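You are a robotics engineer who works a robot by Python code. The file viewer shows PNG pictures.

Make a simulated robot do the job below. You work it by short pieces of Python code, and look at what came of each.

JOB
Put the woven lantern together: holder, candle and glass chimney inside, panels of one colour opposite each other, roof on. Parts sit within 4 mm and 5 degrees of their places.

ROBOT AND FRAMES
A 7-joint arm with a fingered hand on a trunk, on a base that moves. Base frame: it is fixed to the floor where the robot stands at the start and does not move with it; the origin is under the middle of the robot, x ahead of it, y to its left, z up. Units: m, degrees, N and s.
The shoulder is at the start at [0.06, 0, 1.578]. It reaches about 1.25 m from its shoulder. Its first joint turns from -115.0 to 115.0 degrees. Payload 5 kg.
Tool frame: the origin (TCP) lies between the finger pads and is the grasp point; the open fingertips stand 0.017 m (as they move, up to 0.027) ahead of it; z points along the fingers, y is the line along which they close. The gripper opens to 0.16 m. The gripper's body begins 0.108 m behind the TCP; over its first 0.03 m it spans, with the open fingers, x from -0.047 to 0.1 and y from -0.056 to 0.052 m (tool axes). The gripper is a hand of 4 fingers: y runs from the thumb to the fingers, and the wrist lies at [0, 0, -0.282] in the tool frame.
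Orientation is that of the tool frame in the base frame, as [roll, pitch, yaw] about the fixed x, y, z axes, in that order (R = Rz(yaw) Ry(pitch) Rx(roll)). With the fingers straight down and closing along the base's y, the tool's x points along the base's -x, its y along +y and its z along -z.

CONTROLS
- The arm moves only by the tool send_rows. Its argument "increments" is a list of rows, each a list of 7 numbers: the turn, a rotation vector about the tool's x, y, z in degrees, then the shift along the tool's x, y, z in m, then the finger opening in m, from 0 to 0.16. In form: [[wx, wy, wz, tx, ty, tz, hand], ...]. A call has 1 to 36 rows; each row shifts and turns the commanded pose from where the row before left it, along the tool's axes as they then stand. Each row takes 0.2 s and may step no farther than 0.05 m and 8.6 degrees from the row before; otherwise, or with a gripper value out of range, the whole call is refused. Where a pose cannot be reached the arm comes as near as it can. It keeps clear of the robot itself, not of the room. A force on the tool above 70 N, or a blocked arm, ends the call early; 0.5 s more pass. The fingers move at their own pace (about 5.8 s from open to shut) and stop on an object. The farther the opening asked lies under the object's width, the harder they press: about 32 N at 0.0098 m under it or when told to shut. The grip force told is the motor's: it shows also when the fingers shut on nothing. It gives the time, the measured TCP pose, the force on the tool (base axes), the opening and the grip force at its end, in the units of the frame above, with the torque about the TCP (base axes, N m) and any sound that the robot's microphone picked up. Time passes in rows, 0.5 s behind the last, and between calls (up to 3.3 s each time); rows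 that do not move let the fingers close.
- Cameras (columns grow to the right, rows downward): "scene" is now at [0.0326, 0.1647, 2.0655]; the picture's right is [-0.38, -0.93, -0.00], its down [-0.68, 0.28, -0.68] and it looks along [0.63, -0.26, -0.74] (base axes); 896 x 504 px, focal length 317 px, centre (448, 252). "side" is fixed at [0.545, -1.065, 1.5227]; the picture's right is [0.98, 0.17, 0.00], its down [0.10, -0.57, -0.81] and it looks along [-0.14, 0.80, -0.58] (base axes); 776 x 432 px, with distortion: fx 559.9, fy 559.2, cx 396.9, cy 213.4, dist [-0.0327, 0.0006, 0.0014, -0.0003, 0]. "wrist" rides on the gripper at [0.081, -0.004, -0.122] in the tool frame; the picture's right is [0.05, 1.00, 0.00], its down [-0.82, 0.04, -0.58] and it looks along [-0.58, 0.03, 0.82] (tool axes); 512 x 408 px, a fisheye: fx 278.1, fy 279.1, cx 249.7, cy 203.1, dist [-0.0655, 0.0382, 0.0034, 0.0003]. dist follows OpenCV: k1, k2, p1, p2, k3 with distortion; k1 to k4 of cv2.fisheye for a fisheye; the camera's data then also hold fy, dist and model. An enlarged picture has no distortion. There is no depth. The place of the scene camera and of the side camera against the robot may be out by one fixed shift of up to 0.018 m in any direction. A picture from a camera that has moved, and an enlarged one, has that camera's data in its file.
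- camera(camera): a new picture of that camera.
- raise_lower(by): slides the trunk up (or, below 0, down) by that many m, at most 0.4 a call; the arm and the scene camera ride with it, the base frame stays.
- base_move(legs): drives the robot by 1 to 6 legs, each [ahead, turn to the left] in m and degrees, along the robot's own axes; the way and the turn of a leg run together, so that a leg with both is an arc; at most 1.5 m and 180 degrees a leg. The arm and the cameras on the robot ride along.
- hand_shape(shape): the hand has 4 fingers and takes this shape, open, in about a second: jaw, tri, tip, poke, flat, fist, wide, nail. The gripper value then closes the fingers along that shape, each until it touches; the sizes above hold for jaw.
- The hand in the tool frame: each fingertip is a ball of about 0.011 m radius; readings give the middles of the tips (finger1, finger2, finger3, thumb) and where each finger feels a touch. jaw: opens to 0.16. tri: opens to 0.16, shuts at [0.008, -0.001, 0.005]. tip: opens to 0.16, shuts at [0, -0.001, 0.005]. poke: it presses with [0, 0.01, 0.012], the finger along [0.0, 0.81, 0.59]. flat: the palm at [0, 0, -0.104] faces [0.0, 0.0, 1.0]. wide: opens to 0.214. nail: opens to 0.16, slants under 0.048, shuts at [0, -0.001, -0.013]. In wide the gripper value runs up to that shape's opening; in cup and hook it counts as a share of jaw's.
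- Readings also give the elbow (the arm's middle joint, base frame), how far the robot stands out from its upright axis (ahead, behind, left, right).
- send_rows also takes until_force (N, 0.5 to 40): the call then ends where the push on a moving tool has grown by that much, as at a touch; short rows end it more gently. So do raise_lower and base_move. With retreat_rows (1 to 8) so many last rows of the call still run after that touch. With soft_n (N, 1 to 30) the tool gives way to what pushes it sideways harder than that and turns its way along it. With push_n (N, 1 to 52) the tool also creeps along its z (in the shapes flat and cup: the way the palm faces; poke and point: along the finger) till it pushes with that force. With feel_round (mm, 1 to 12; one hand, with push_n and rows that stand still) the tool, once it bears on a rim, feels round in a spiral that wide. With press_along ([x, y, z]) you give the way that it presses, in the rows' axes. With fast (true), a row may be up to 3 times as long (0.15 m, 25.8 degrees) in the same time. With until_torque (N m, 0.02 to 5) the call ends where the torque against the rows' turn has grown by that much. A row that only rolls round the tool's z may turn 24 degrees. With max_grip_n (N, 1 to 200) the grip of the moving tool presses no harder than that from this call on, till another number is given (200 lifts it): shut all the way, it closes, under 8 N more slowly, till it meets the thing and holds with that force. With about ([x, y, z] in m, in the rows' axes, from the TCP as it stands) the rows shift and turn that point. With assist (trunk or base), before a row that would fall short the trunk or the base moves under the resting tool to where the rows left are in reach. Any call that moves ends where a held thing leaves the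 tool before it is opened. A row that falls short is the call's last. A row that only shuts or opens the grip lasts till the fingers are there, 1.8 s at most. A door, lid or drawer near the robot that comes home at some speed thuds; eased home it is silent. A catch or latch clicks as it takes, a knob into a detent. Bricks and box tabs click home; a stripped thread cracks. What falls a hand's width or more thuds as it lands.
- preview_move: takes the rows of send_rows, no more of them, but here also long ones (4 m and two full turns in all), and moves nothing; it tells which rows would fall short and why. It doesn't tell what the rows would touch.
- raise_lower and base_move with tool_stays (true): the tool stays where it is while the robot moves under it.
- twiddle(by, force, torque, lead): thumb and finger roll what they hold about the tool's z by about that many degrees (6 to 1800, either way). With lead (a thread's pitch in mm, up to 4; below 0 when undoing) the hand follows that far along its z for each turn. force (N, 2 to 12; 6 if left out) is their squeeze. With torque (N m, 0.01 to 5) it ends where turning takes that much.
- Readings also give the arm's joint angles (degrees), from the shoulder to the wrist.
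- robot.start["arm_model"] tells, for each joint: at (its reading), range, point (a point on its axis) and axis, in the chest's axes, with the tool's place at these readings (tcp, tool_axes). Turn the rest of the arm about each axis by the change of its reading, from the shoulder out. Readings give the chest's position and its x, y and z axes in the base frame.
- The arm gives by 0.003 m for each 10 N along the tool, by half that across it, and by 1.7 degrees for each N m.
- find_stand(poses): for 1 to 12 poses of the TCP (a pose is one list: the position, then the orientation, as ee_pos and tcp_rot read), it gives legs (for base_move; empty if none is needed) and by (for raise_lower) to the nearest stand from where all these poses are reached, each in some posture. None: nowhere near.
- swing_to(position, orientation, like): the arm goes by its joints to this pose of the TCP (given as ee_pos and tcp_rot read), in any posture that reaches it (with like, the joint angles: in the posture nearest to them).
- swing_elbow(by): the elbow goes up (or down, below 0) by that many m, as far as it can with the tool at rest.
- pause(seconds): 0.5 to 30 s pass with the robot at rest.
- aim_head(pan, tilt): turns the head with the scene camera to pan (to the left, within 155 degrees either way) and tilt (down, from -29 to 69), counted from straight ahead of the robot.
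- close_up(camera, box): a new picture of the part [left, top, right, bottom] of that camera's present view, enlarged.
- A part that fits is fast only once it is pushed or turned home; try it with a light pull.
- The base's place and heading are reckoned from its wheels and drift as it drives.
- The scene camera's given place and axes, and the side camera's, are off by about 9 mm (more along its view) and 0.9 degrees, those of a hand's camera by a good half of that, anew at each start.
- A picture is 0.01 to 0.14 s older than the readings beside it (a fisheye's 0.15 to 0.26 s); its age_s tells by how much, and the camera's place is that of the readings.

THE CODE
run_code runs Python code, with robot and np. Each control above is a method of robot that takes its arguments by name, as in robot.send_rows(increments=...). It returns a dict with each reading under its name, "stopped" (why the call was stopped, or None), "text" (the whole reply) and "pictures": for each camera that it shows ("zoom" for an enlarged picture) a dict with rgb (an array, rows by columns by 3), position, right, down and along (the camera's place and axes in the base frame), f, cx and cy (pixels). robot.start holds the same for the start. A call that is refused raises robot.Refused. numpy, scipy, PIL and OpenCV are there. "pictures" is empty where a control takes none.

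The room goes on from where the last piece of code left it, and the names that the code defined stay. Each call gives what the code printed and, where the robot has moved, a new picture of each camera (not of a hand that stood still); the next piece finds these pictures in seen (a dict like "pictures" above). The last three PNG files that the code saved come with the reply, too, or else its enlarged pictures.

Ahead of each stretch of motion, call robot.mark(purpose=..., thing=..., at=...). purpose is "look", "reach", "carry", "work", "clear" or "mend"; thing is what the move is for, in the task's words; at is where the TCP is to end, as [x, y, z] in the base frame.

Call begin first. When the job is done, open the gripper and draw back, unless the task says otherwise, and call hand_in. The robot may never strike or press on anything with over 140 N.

Request:
begin()

```text
The code runs in /workdir/runs/start0.
time: 0.0
ee_pos: [0.2467, -0.6873, 1.095]
tcp_rot: [-180.0, 0.0, -180.0]
contact_force: [0.5, 0.1, -0.2]
wrist_torque: [0.0, 0.02, 0.01]
opening: 0.1602
grip_force: 0.1
shape: jaw
fingertips: [[0.03, 0.09, 0.0069], [-0.0005, 0.09, 0.0067], [-0.0301, 0.0897, 0.0069], [0.0001, -0.0918, 0.0037]]
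joint angles: [95.9, 68.1, 30.8, 90.1, -52.1, 37.1, -127.7]
elbow: [0.0316, -0.4755, 1.7273]
trunk travel left (down, up): [-0.933, 0.057]
robot x, y, heading: [-0.0027, -0.0002, 0.0]
stands out: [0.318, 0.31, 0.35, 0.795]
chest position: [-0.0002, -0.0005, 1.578]
chest axes: [[1.0, 0.0, 0.0], [0.0, 1.0, 0.0003], [0.0, -0.0003, 1.0]]
head pan, tilt: [-22.3, 47.4]
at 0 s; pictures: scene, wrist, side
```

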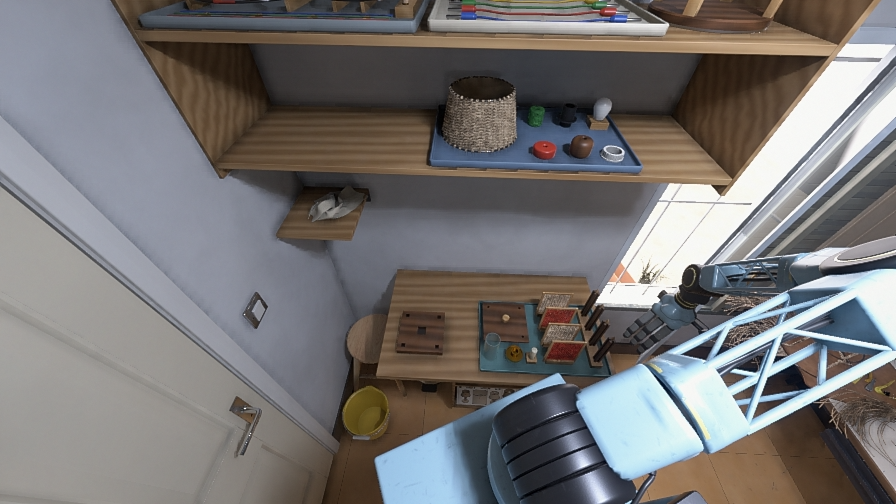

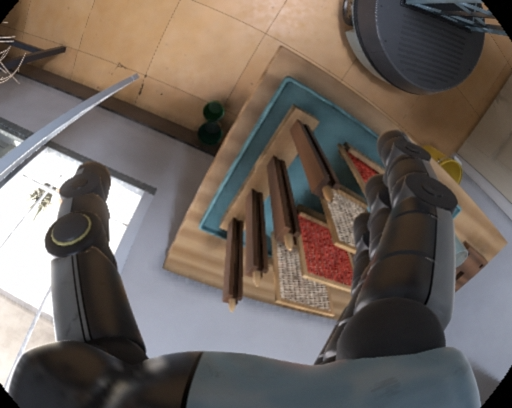

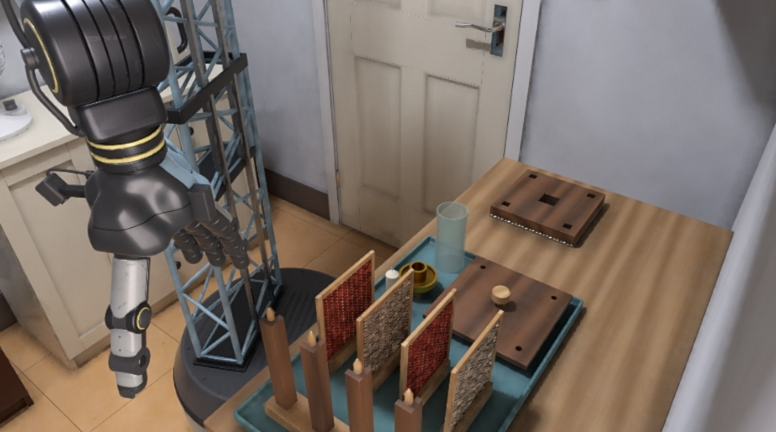

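```python
import numpy as np
from PIL import Image
np.set_printoptions(precision=4, suppress=True)
print(robot.start.keys())
print(robot.start['arm_model'])
for k,v in robot.start['pictures'].items():
    print(k, {a:(b if a!='rgb' else b.shape) for a,b in v.items()})
def cu(cam, box, name):
    r = robot.close_up(camera=cam, box=box)
    p = r['pictures']['zoom']
    Image.fromarray(np.asarray(p['rgb']).astype(np.uint8)).save(name+'.png')
    print(name, {a:(b if a!='rgb' else b.shape) for a,b in p.items()})
    return p
z1 = cu('scene',[385,290,475,365],'z1')
z2 = cu('scene',[470,280,620,385],'z2')
z3 = cu('side',[470,150,630,260],'z3')
```

```text
dict_keys(['stopped', 'text', 'time', 'ee_pos', 'tcp_rot', 'contact_force', 'wrist_torque', 'opening', 'grip_force', 'shape', 'fingertips', 'joint angles', 'elbow', 'trunk travel left (down, up)', 'robot x, y, heading', 'stands out', 'chest position', 'chest axes', 'head pan, tilt', 'pictures', 'arm_model'])
{'at': [95.91, 68.15, 30.82, 90.13, -52.11, 37.08, -127.68], 'range': [[-112.0, 112.0], [-18.0, 155.0], [-147.0, 147.0], [2.0, 147.0], [-164.0, 164.0], [-115.0, 115.0], [-172.0, 172.0]], 'point': [[0.06, 0.0004, -0.0999], [0.06, 0.0004, 0.0001], [0.0457, -0.1378, 0.0559], [0.0329, -0.4764, 0.1516], [0.0992, -0.5707, 0.05], [0.2486, -0.6863, -0.2], [0.2486, -0.6863, -0.27]], 'axis': [[0.0, -0.0003, -1.0], [0.9947, -0.1029, 0.0], [-0.0955, -0.9231, 0.3725], [0.8738, 0.1015, 0.4756], [0.477, -0.3688, -0.7978], [0.6112, 0.7915, -0.0005], [-0.0002, -0.0004, -1.0]], 'slides': [False, False, False, False, False, False, False], 'tcp': [0.2486, -0.6864, -0.4817], 'tool_axes': [[-1.0, -0.0001, 0.0002], [-0.0001, 1.0, -0.0004], [-0.0002, -0.0004, -1.0]]}
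scene {'position': array([0.0326, 0.1647, 2.0655]), 'right': array([-0.3795, -0.9252, -0.0002]), 'down': array([-0.681 ,  0.2795, -0.6769]), 'along': array([ 0.6263, -0.2567, -0.7361]), 'f': 317.0, 'cx': 448.0, 'cy': 252.0, 'age_s': 0.043, 'rgb': (504, 896, 3)}
wrist {'position': array([ 0.1671, -0.6909,  1.2173]), 'right': array([-0.0512,  0.9987,  0.0018]), 'down': array([0.8161, 0.0408, 0.5764]), 'along': array([ 0.5755,  0.031 , -0.8172]), 'f': 278.1, 'cx': 249.7, 'cy': 203.1, 'fy': 279.1, 'dist': array([-0.0655,  0.0382,  0.0034,  0.0003]), 'model': 'fisheye', 'age_s': 0.191, 'rgb': (408, 512, 3)}
side {'position': array([ 0.545 , -1.065 ,  1.5227]), 'right': array([0.9847, 0.1743, 0.    ]), 'down': array([ 0.1017, -0.5747, -0.812 ]), 'along': array([-0.1415,  0.7996, -0.5836]), 'f': 559.9, 'cx': 396.9, 'cy': 213.4, 'fy': 559.2, 'dist': array([-0.0327,  0.0006,  0.0014, -0.0003,  0.    ]), 'model': 'radial', 'age_s': 0.025, 'rgb': (432, 776, 3)}
z1 {'position': array([0.0326, 0.1647, 2.0655]), 'right': array([-0.3795, -0.9252, -0.0002]), 'down': array([-0.681 ,  0.2795, -0.6769]), 'along': array([ 0.6263, -0.2567, -0.7361]), 'f': 2130.4, 'cx': 569.0, 'cy': -255.4, 'age_s': 0.043, 'rgb': (504, 896, 3)}
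z2 {'position': array([0.0326, 0.1647, 2.0655]), 'right': array([-0.3795, -0.9252, -0.0002]), 'down': array([-0.681 ,  0.2795, -0.6769]), 'along': array([ 0.6263, -0.2567, -0.7361]), 'f': 1521.7, 'cx': -17.6, 'cy': -134.4, 'age_s': 0.043, 'rgb': (504, 896, 3)}
z3 {'position': array([ 0.545 , -1.065 ,  1.5227]), 'right': array([0.9847, 0.1743, 0.    ]), 'down': array([ 0.1017, -0.5747, -0.812 ]), 'along': array([-0.1415,  0.7996, -0.5836]), 'f': 2202.0, 'cx': -217.4, 'cy': 251.8, 'age_s': 0.025, 'rgb': (436, 776, 3)}
at 0 s; pictures: z1.png, z2.png, z3.png
```

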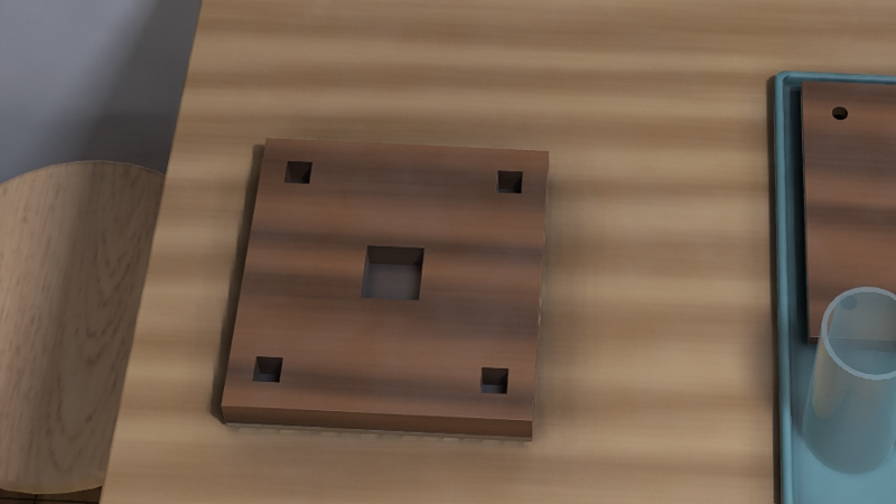

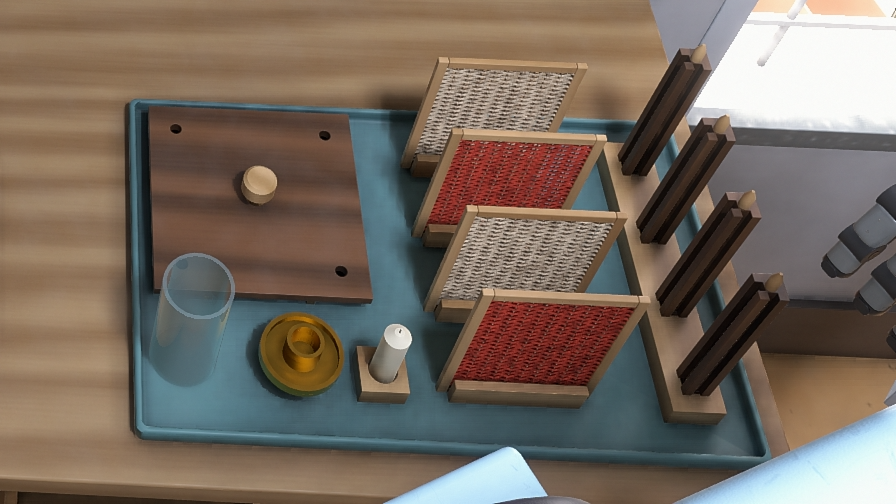

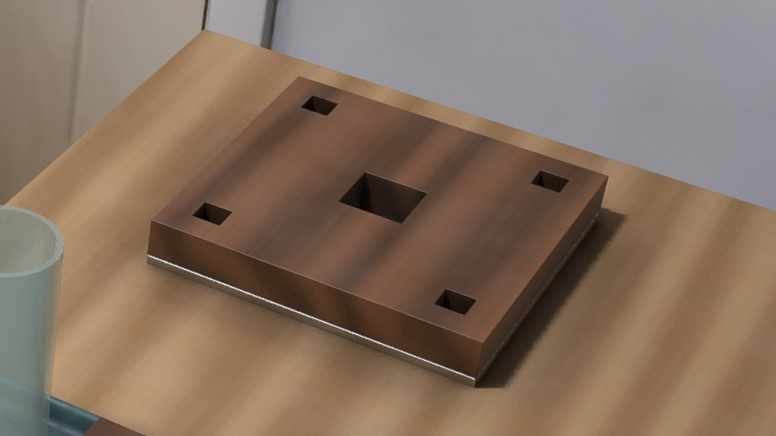

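```python
z4 = cu('scene',[570,285,625,330],'z4')
z5 = cu('scene',[575,318,630,368],'z5')
z6 = cu('scene',[475,325,550,372],'z6')
```

```text
z4 {'position': array([0.0326, 0.1647, 2.0655]), 'right': array([-0.3795, -0.9252, -0.0002]), 'down': array([-0.681 ,  0.2795, -0.6769]), 'along': array([ 0.6263, -0.2567, -0.7361]), 'f': 3550.7, 'cx': -1226.4, 'cy': -369.6, 'age_s': 0.043, 'rgb': (504, 896, 3)}
z5 {'position': array([0.0326, 0.1647, 2.0655]), 'right': array([-0.3795, -0.9252, -0.0002]), 'down': array([-0.681 ,  0.2795, -0.6769]), 'along': array([ 0.6263, -0.2567, -0.7361]), 'f': 3195.6, 'cx': -1109.4, 'cy': -665.3, 'age_s': 0.043, 'rgb': (504, 896, 3)}
z6 {'position': array([0.0326, 0.1647, 2.0655]), 'right': array([-0.3795, -0.9252, -0.0002]), 'down': array([-0.681 ,  0.2795, -0.6769]), 'along': array([ 0.6263, -0.2567, -0.7361]), 'f': 3399.6, 'cx': -243.7, 'cy': -782.8, 'age_s': 0.043, 'rgb': (504, 896, 3)}
at 0 s; pictures: z4.png, z5.png, z6.png
```

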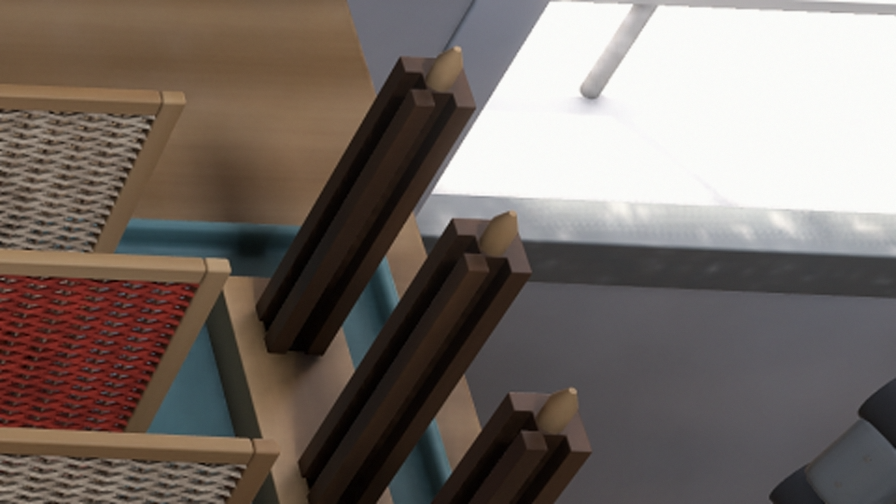

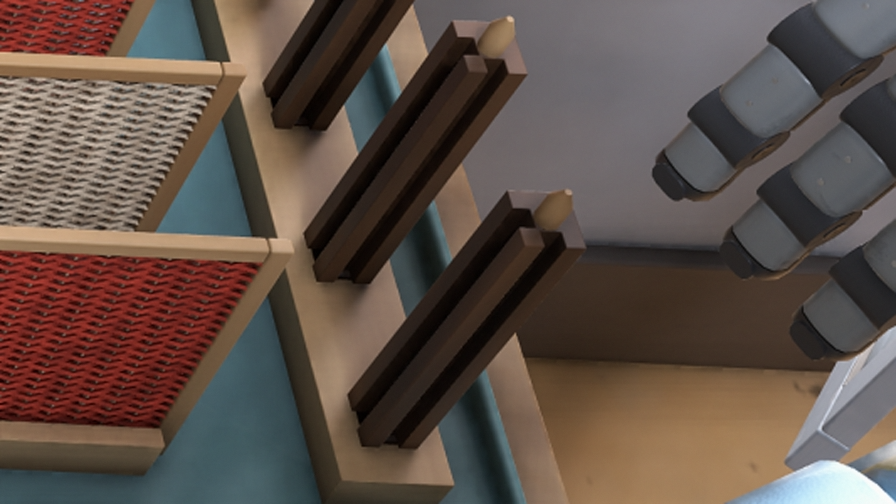

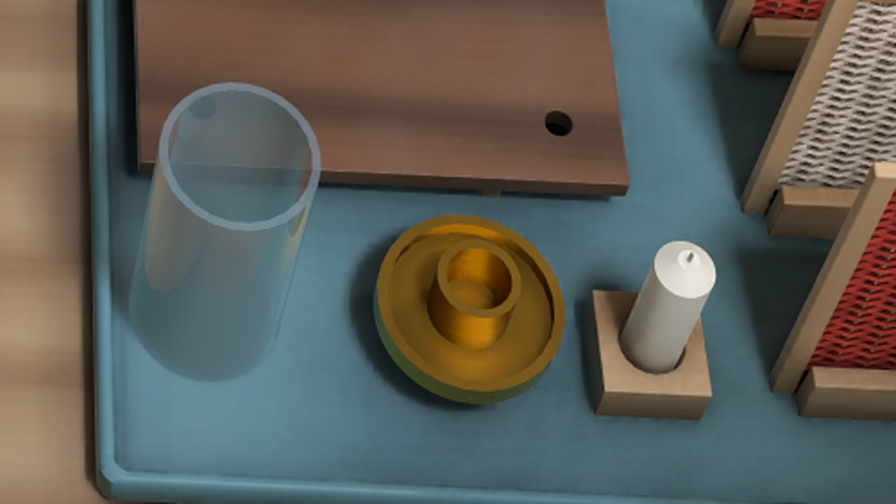

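```python
z7 = cu('side',[240,295,450,432],'z7')
z8 = cu('side',[360,195,490,310],'z8')
z9 = cu('side',[410,245,595,385],'z9')
```

```text
z7 {'position': array([ 0.545 , -1.065 ,  1.5227]), 'right': array([0.9847, 0.1743, 0.    ]), 'down': array([ 0.1017, -0.5747, -0.812 ]), 'along': array([-0.1415,  0.7996, -0.5836]), 'f': 1764.3, 'cx': 552.6, 'cy': -257.5, 'age_s': 0.025, 'rgb': (436, 776, 3)}
z8 {'position': array([ 0.545 , -1.065 ,  1.5227]), 'right': array([0.9847, 0.1743, 0.    ]), 'down': array([ 0.1017, -0.5747, -0.812 ]), 'along': array([-0.1415,  0.7996, -0.5836]), 'f': 2118.2, 'cx': 281.3, 'cy': 69.8, 'age_s': 0.025, 'rgb': (436, 776, 3)}
z9 {'position': array([ 0.545 , -1.065 ,  1.5227]), 'right': array([0.9847, 0.1743, 0.    ]), 'down': array([ 0.1017, -0.5747, -0.812 ]), 'along': array([-0.1415,  0.7996, -0.5836]), 'f': 1730.5, 'cx': 59.4, 'cy': -97.9, 'age_s': 0.025, 'rgb': (436, 776, 3)}
at 0 s; pictures: z7.png, z8.png, z9.png
```

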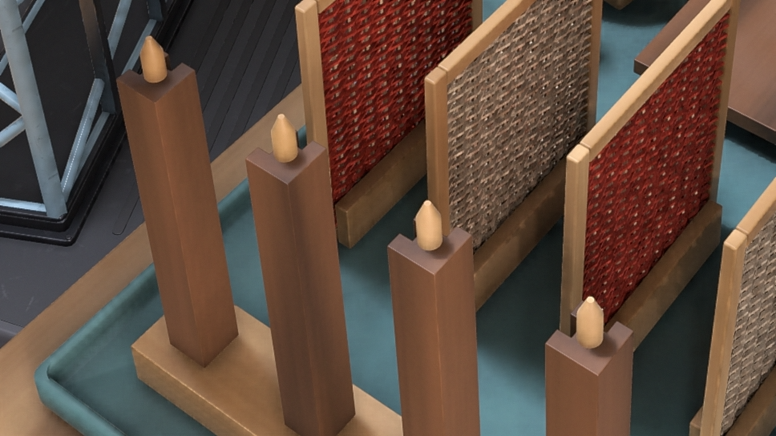

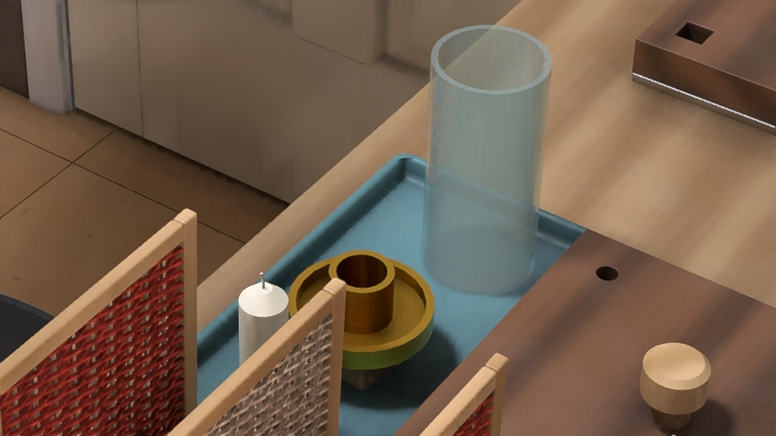

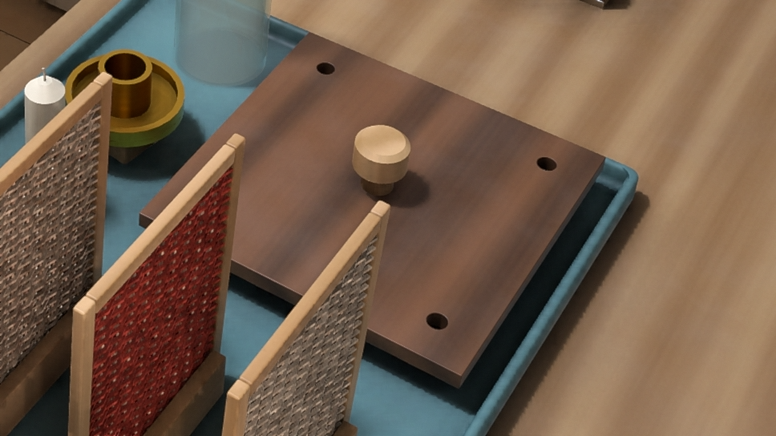

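```python
w1 = cu('wrist',[190,110,400,325],'w1')
s1 = cu('side',[20,140,290,410],'s1')
c1 = cu('scene',[610,255,730,365],'c1')
```

```text
w1 {'position': array([ 0.1671, -0.6909,  1.2173]), 'right': array([-0.0512,  0.9987,  0.0018]), 'down': array([0.8161, 0.0408, 0.5764]), 'along': array([ 0.5755,  0.031 , -0.8172]), 'f': 545.1, 'cx': 137.8, 'cy': 216.6, 'age_s': 0.191, 'rgb': (512, 512, 3)}
s1 {'position': array([ 0.545 , -1.065 ,  1.5227]), 'right': array([0.9847, 0.1743, 0.    ]), 'down': array([ 0.1017, -0.5747, -0.812 ]), 'along': array([-0.1415,  0.7996, -0.5836]), 'f': 887.8, 'cx': 647.6, 'cy': 118.9, 'age_s': 0.025, 'rgb': (436, 776, 3)}
c1 {'position': array([0.0326, 0.1647, 2.0655]), 'right': array([-0.3795, -0.9252, -0.0002]), 'down': array([-0.681 ,  0.2795, -0.6769]), 'along': array([ 0.6263, -0.2567, -0.7361]), 'f': 1452.5, 'cx': -569.2, 'cy': -13.7, 'age_s': 0.043, 'rgb': (504, 896, 3)}
at 0 s; pictures: w1.png, s1.png, c1.png
```

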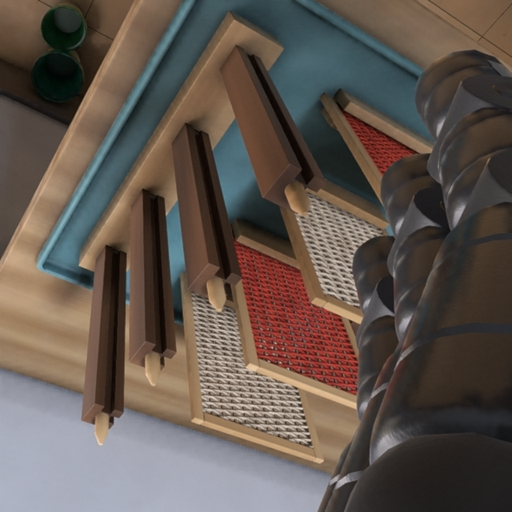

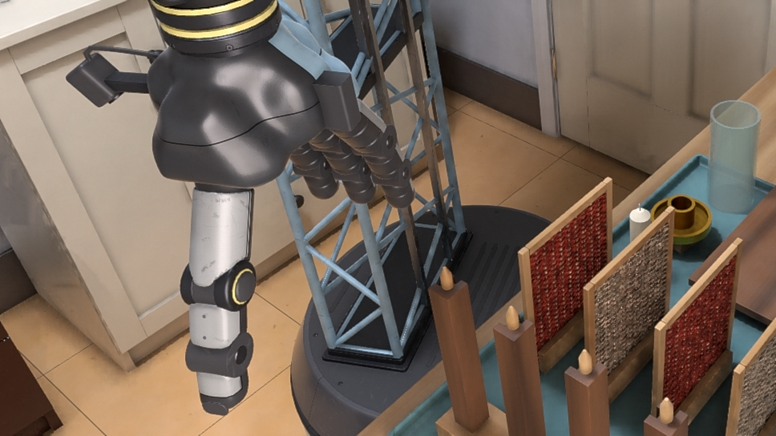

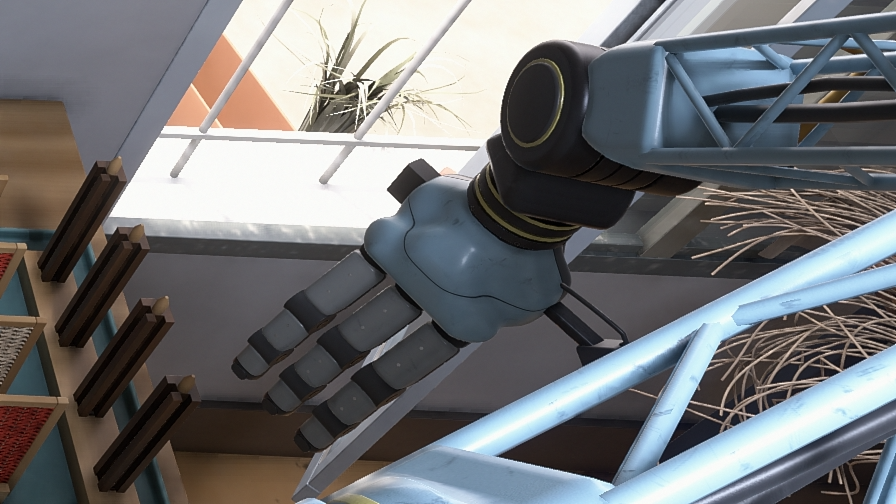

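```python
import cv2
from scipy.spatial.transform import Rotation as Rot
from scipy.optimize import least_squares
def ray(p,u,v):
    f=p['f']; fy=p.get('fy',f)
    if p.get('model')=='fisheye':
        K=np.array([[f,0,p['cx']],[0,fy,p['cy']],[0,0,1]])
        x,y=cv2.fisheye.undistortPoints(np.array([[[u,v]]],float),K,np.array(p['dist'],float))[0,0]
    elif p.get('model')=='radial':
        K=np.array([[f,0,p['cx']],[0,fy,p['cy']],[0,0,1]])
        x,y=cv2.undistortPoints(np.array([[[u,v]]],float),K,np.array(p['dist'],float))[0,0]
    else:
        x=(u-p['cx'])/f; y=(v-p['cy'])/fy
    d=np.array(p['right'])*x+np.array(p['down'])*y+np.array(p['along'])
    return np.array(p['position'],float), d/np.linalg.norm(d)
def tri(*obs):
    A=np.zeros((3,3));b=np.zeros(3);rs=[]
    for p,u,v in obs:
        o,d=ray(p,u,v); M=np.eye(3)-np.outer(d,d); A+=M;b+=M@o; rs.append((o,M))
    X=np.linalg.solve(A,b)
    return X,[round(float(np.linalg.norm(M@(X-o))*1000),1) for o,M in rs]
def onz(p,u,v,z):
    o,d=ray(p,u,v); return o+d*(z-o[2])/d[2]
for n,ob in dict(
 bNL=((z1,222,406),(z3,299,76)),
 bFL=((z1,266,138),(z3,608,177)),
 bFR=((z1,549,151),(z3,483,343)),
 bNR=((z1,533,420),(z3,151,220)),
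 p1=((z5,568,192),(z7,150,37),(w1,304,214)),
 p2=((z5,511,18),(z7,281,115),(w1,219,308)),
 p3=((z4,512,214),(z7,428,202),(w1,153,385)),
 p4=((z4,457,49),(z7,590,298),(w1,101,444)),
 wick=((z6,691,252),(z8,262,273)),
 rh1=((z2,176,129),(z9,546,164)),
 rh2=((z2,324,135),(z9,437,321)),
 ).items():
    print(n,*tri(*ob))
print('f3',tri((c1,247,367),(s1,401,197)), 'exp',0.2467+0.03,-0.6873+0.09,1.095-0.007)
print('f2',tri((c1,279,400),(s1,361,192)))
print('f1',tri((c1,311,436),(s1,323,187)))
```

```text
bNL [0.6576 0.139  0.8194] [2.5, 2.5]
bFL [0.8321 0.058  0.8185] [3.0, 3.0]
bFR [ 0.7486 -0.1158  0.8198] [3.3, 3.3]
bNR [ 0.5747 -0.0354  0.821 ] [3.3, 3.3]
p1 [ 0.3061 -0.6025  1.0165] [7.2, 6.5, 5.8]
p2 [ 0.3691 -0.6326  1.0159] [7.8, 6.5, 6.5]
p3 [ 0.4332 -0.6622  1.015 ] [7.8, 6.4, 6.5]
p4 [ 0.4969 -0.692   1.0142] [8.0, 6.3, 6.7]
wick [ 0.417  -0.3634  0.9002] [4.9, 4.9]
rh1 [ 0.6977 -0.3097  0.8243] [3.8, 3.8]
rh2 [ 0.6372 -0.4373  0.8244] [4.8, 4.8]
f3 (array([ 0.2791, -0.5939,  1.0841]), [6.2, 6.2]) exp 0.2767 -0.5973 1.088
f2 (array([ 0.2489, -0.5956,  1.0859]), [6.9, 6.9])
f1 (array([ 0.2187, -0.596 ,  1.0865]), [7.1, 7.1])
at 0 s; pictures: none, as the robot has not moved
```

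```python
sh1 = cu('scene',[190,80,380,250],'sh1')
sh2 = cu('scene',[600,90,780,230],'sh2')
sh3 = cu('side',[600,0,776,300],'sh3')
```

```text
sh1 {'position': array([0.0326, 0.1647, 2.0655]), 'right': array([-0.3795, -0.9252, -0.0002]), 'down': array([-0.681 ,  0.2795, -0.6769]), 'along': array([ 0.6263, -0.2567, -0.7361]), 'f': 939.9, 'cx': 931.2, 'cy': 509.9, 'age_s': 0.043, 'rgb': (504, 896, 3)}
sh2 {'position': array([0.0326, 0.1647, 2.0655]), 'right': array([-0.3795, -0.9252, -0.0002]), 'down': array([-0.681 ,  0.2795, -0.6769]), 'along': array([ 0.6263, -0.2567, -0.7361]), 'f': 1141.3, 'cx': -423.2, 'cy': 583.2, 'age_s': 0.043, 'rgb': (504, 896, 3)}
sh3 {'position': array([ 0.545 , -1.065 ,  1.5227]), 'right': array([0.9847, 0.1743, 0.    ]), 'down': array([ 0.1017, -0.5747, -0.812 ]), 'along': array([-0.1415,  0.7996, -0.5836]), 'f': 796.0, 'cx': 195.3, 'cy': 311.3, 'age_s': 0.025, 'rgb': (436, 776, 3)}
at 0 s; pictures: sh1.png, sh2.png, sh3.png
```

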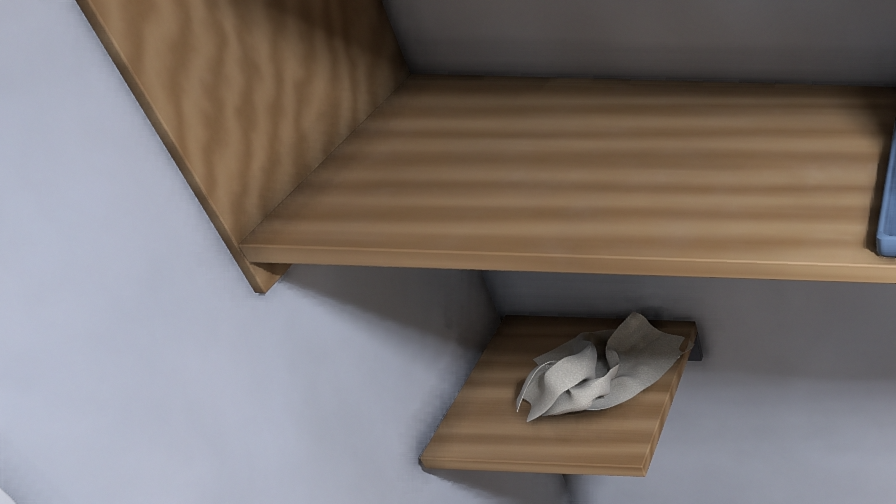

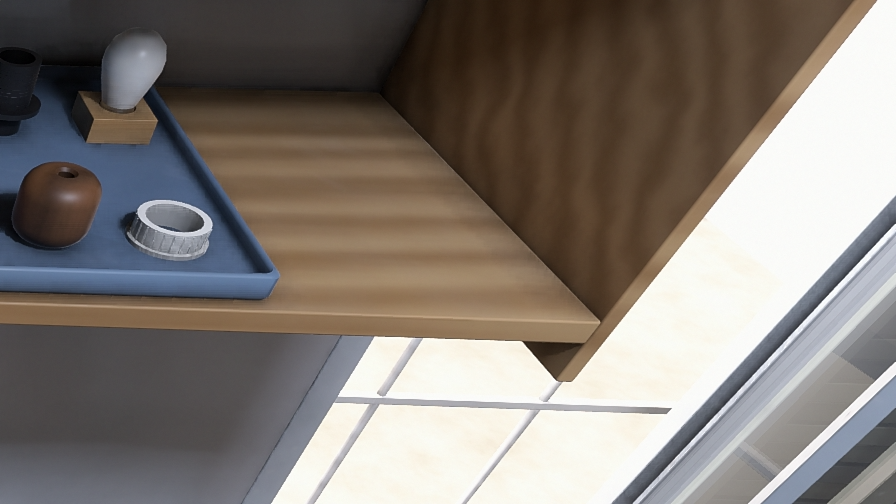

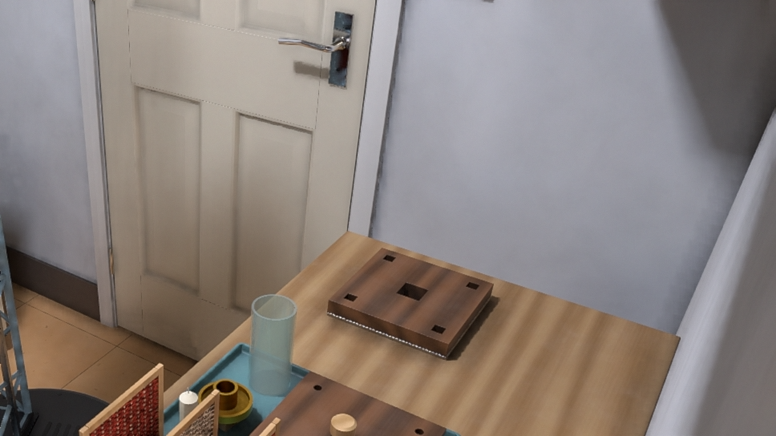

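```python
S0=robot.start['pictures']
yaw0=np.radians(-25.2)
U=np.array([np.cos(yaw0),np.sin(yaw0),0]);V=np.array([-np.sin(yaw0),np.cos(yaw0),0]);Z=np.array([0,0,1.])
uv=lambda X: np.array([X@U,X@V,X[2]])
X,e=tri((S0['scene'],398,270),(sh3,680,337));print('table FL',X,uv(X),e)
X,e=tri((S0['scene'],376.5,375),(sh3,349,231));print('table NL',X,uv(X),e)
print('table FR',uv(onz(S0['scene'],586,278,0.79)))
def onplane(p,u,v,n,c):
    o,d=ray(p,u,v); return o+d*(c-o@n)/(d@n)
for wall in (0.93,0.96,1.0):
    a=onplane(sh1,412,75,U,wall); b=onplane(sh2,380,94,U,wall)
    fa=onz(sh1,241,246,a[2]); fb=onz(sh2,599,321,b[2])
    la=onplane(sh1,260,294,U,fa@U); lb=onplane(sh2,565,381,U,fb@U)
    ua=onplane(sh1,250,263,U,fa@U)
    print(wall,uv(a),uv(b),uv(fa),uv(fb),uv(la),uv(lb),uv(ua))
    s=onplane(sh1,695,323,U,wall); print('  small',uv(s),uv(onz(sh1,645,470,s[2])))
```

```text
table FL [1.1029 0.0078 0.7853] [0.9946 0.4767 0.7853] [0.0, 0.0]
table NL [0.603  0.2416 0.7882] [0.4428 0.4753 0.7882] [2.0, 2.0]
table FR [ 0.9868 -0.487   0.79  ]
0.93 [0.93   0.7554 1.6503] [ 0.93   -0.454   1.6438] [0.6024 0.7549 1.6503] [ 0.6058 -0.4555  1.6438] [0.6024 0.764  1.604 ] [ 0.6058 -0.4636  1.5968] [0.6024 0.7561 1.6344]
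  small [0.93   0.5139 1.3443] [0.6648 0.5097 1.3443]
0.96 [0.96   0.7737 1.6374] [ 0.96   -0.4731  1.6307] [0.6222 0.7732 1.6374] [ 0.6258 -0.4746  1.6307] [0.6222 0.7826 1.5898] [ 0.6258 -0.4829  1.5823] [0.6222 0.7744 1.6211]
  small [0.96   0.5248 1.322 ] [0.6866 0.5204 1.322 ]
1.0 [1.     0.7981 1.6203] [ 1.     -0.4985  1.6133] [0.6487 0.7975 1.6203] [ 0.6524 -0.5001  1.6133] [0.6487 0.8074 1.5707] [ 0.6524 -0.5088  1.563 ] [0.6487 0.7988 1.6033]
  small [1.     0.5392 1.2923] [0.7156 0.5347 1.2923]
at 0 s; pictures: none, as the robot has not moved
```

```python
from scipy.ndimage import map_coordinates, gaussian_filter
def Rm(p): return np.array([p['right'],p['down'],p['along']],float).T
def proj(p,X):
    X=np.atleast_2d(np.array(X,float)); c=(X-np.array(p['position']))@Rm(p)
    f=p['f'];fy=p.get('fy',f);x=c[:,0]/c[:,2];y=c[:,1]/c[:,2]
    if p.get('model')=='fisheye':
        r=np.hypot(x,y);th=np.arctan(r);k=p['dist'];td=th*(1+k[0]*th**2+k[1]*th**4+k[2]*th**6+k[3]*th**8);s=td/np.maximum(r,1e-9);x=x*s;y=y*s
    elif p.get('model')=='radial':
        k=p['dist'];r2=x*x+y*y;s=1+k[0]*r2+k[1]*r2*r2+k[4]*r2**3
        x,y=x*s+2*k[2]*x*y+k[3]*(r2+2*x*x),y*s+k[2]*(r2+2*y*y)+2*k[3]*x*y
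    return np.c_[f*x+p['cx'],fy*y+p['cy']]
IM={}
def shot(cam,box,name,save=True):
    r=robot.close_up(camera=cam,box=[float(b) for b in box]); p=dict(r['pictures']['zoom']); p['cam']=cam
    p['rgb']=np.asarray(p['rgb']).astype(np.uint8); IM[name]=p
    if save: Image.fromarray(p['rgb']).save(name+'.png')
    return p
SIZE={'scene':(896,504),'side':(776,432),'wrist':(512,408)}
def look(cam,X,half,name,save=True):
    full=robot.camera(camera=cam)['pictures'][cam]
    c=proj(full,X)[0]; d=(np.array(X)-full['position'])
    h=half*full['f']/(np.linalg.norm(d) if cam=='wrist' else d@full['along'])
    W,H=SIZE[cam]
    box=[max(0,c[0]-h),max(0,c[1]-h),min(W,c[0]+h),min(H,c[1]+h)]
    return shot(cam,box,name,save)
r=robot.camera(camera='scene'); print(r.keys()); print(r['text'])
a=look('scene',[0.703,0.011,0.815],0.115,'base_sc'); b=look('side',[0.703,0.011,0.81],0.095,'base_sd'); c=look('scene',[0.603,-0.343,0.83],0.12,'roof_sc')
print(a['f'],b['f'],c['f'])
```

```text
dict_keys(['stopped', 'text', 'taken', 'pictures'])
taken
3026.1 2859.2 2931.7
at 0 s; pictures: base_sc.png, base_sd.png, roof_sc.png
```

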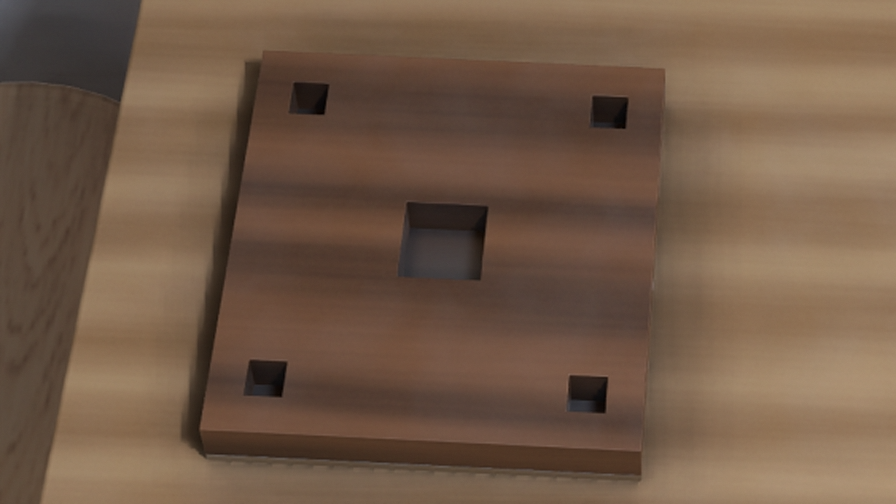

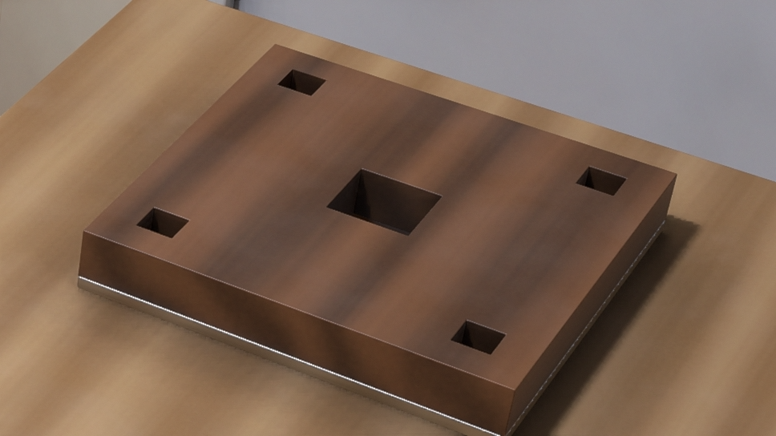

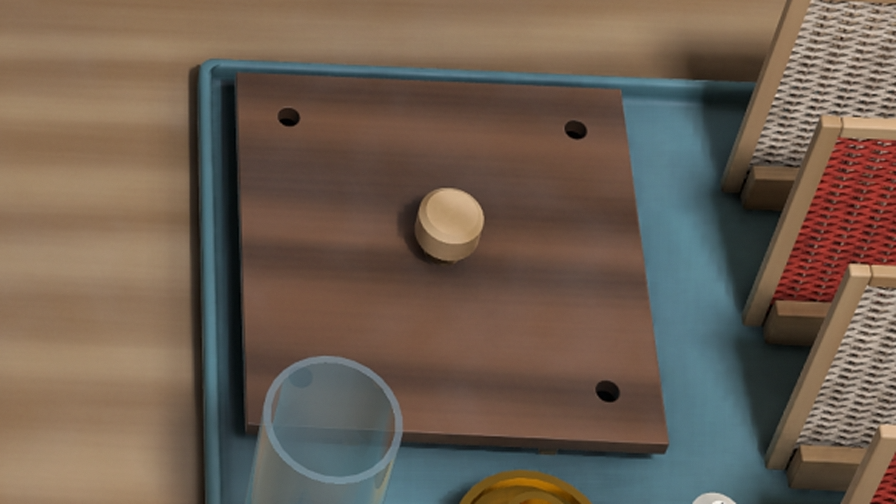

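```python
shot('scene',[530,288,595,340],'panA_sc'); shot('scene',[535,318,600,368],'panB_sc'); shot('side',[305,240,515,385],'pan_sd');
```

```text
at 0 s; pictures: panA_sc.png, panB_sc.png, pan_sd.png
```

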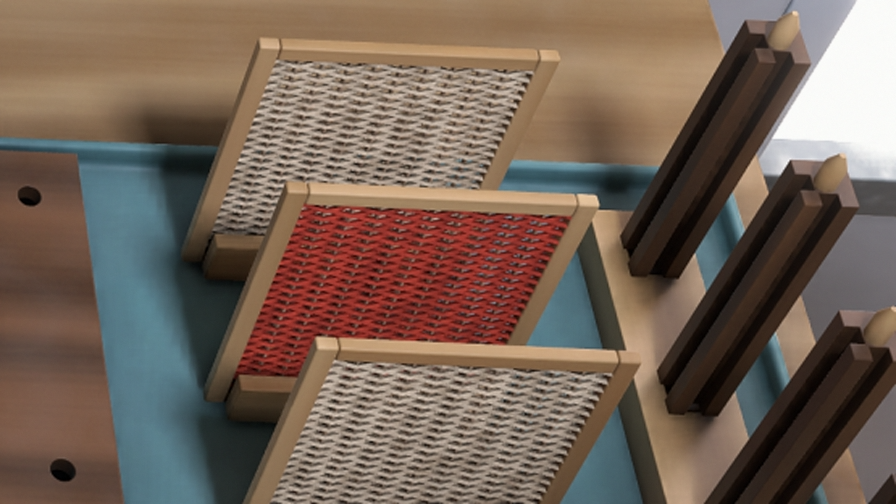

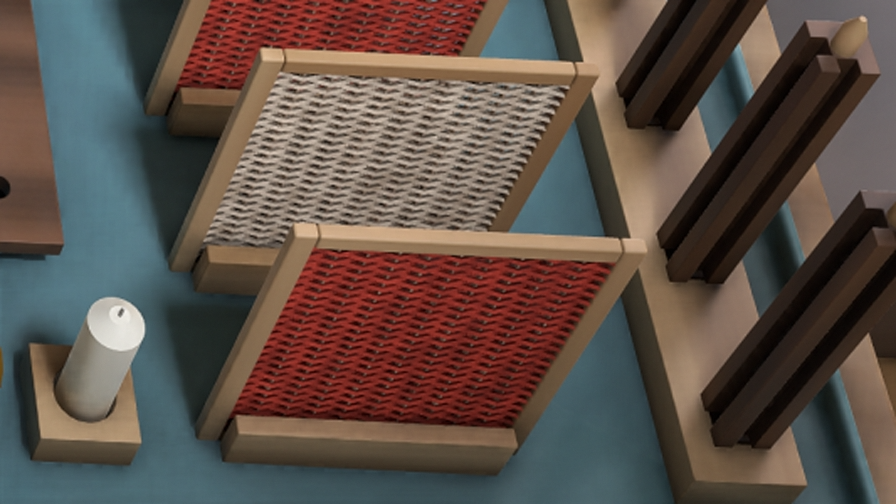

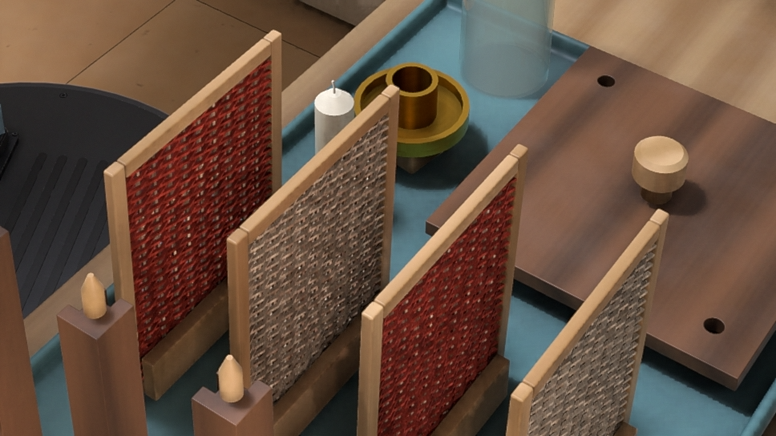

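```python
shot('wrist',[265,170,350,255],'pA_w'); shot('wrist',[205,240,285,320],'pB_w'); shot('side',[250,300,430,420],'p_sd');
```

```text
at 0 s; pictures: pA_w.png, pB_w.png, p_sd.png
```

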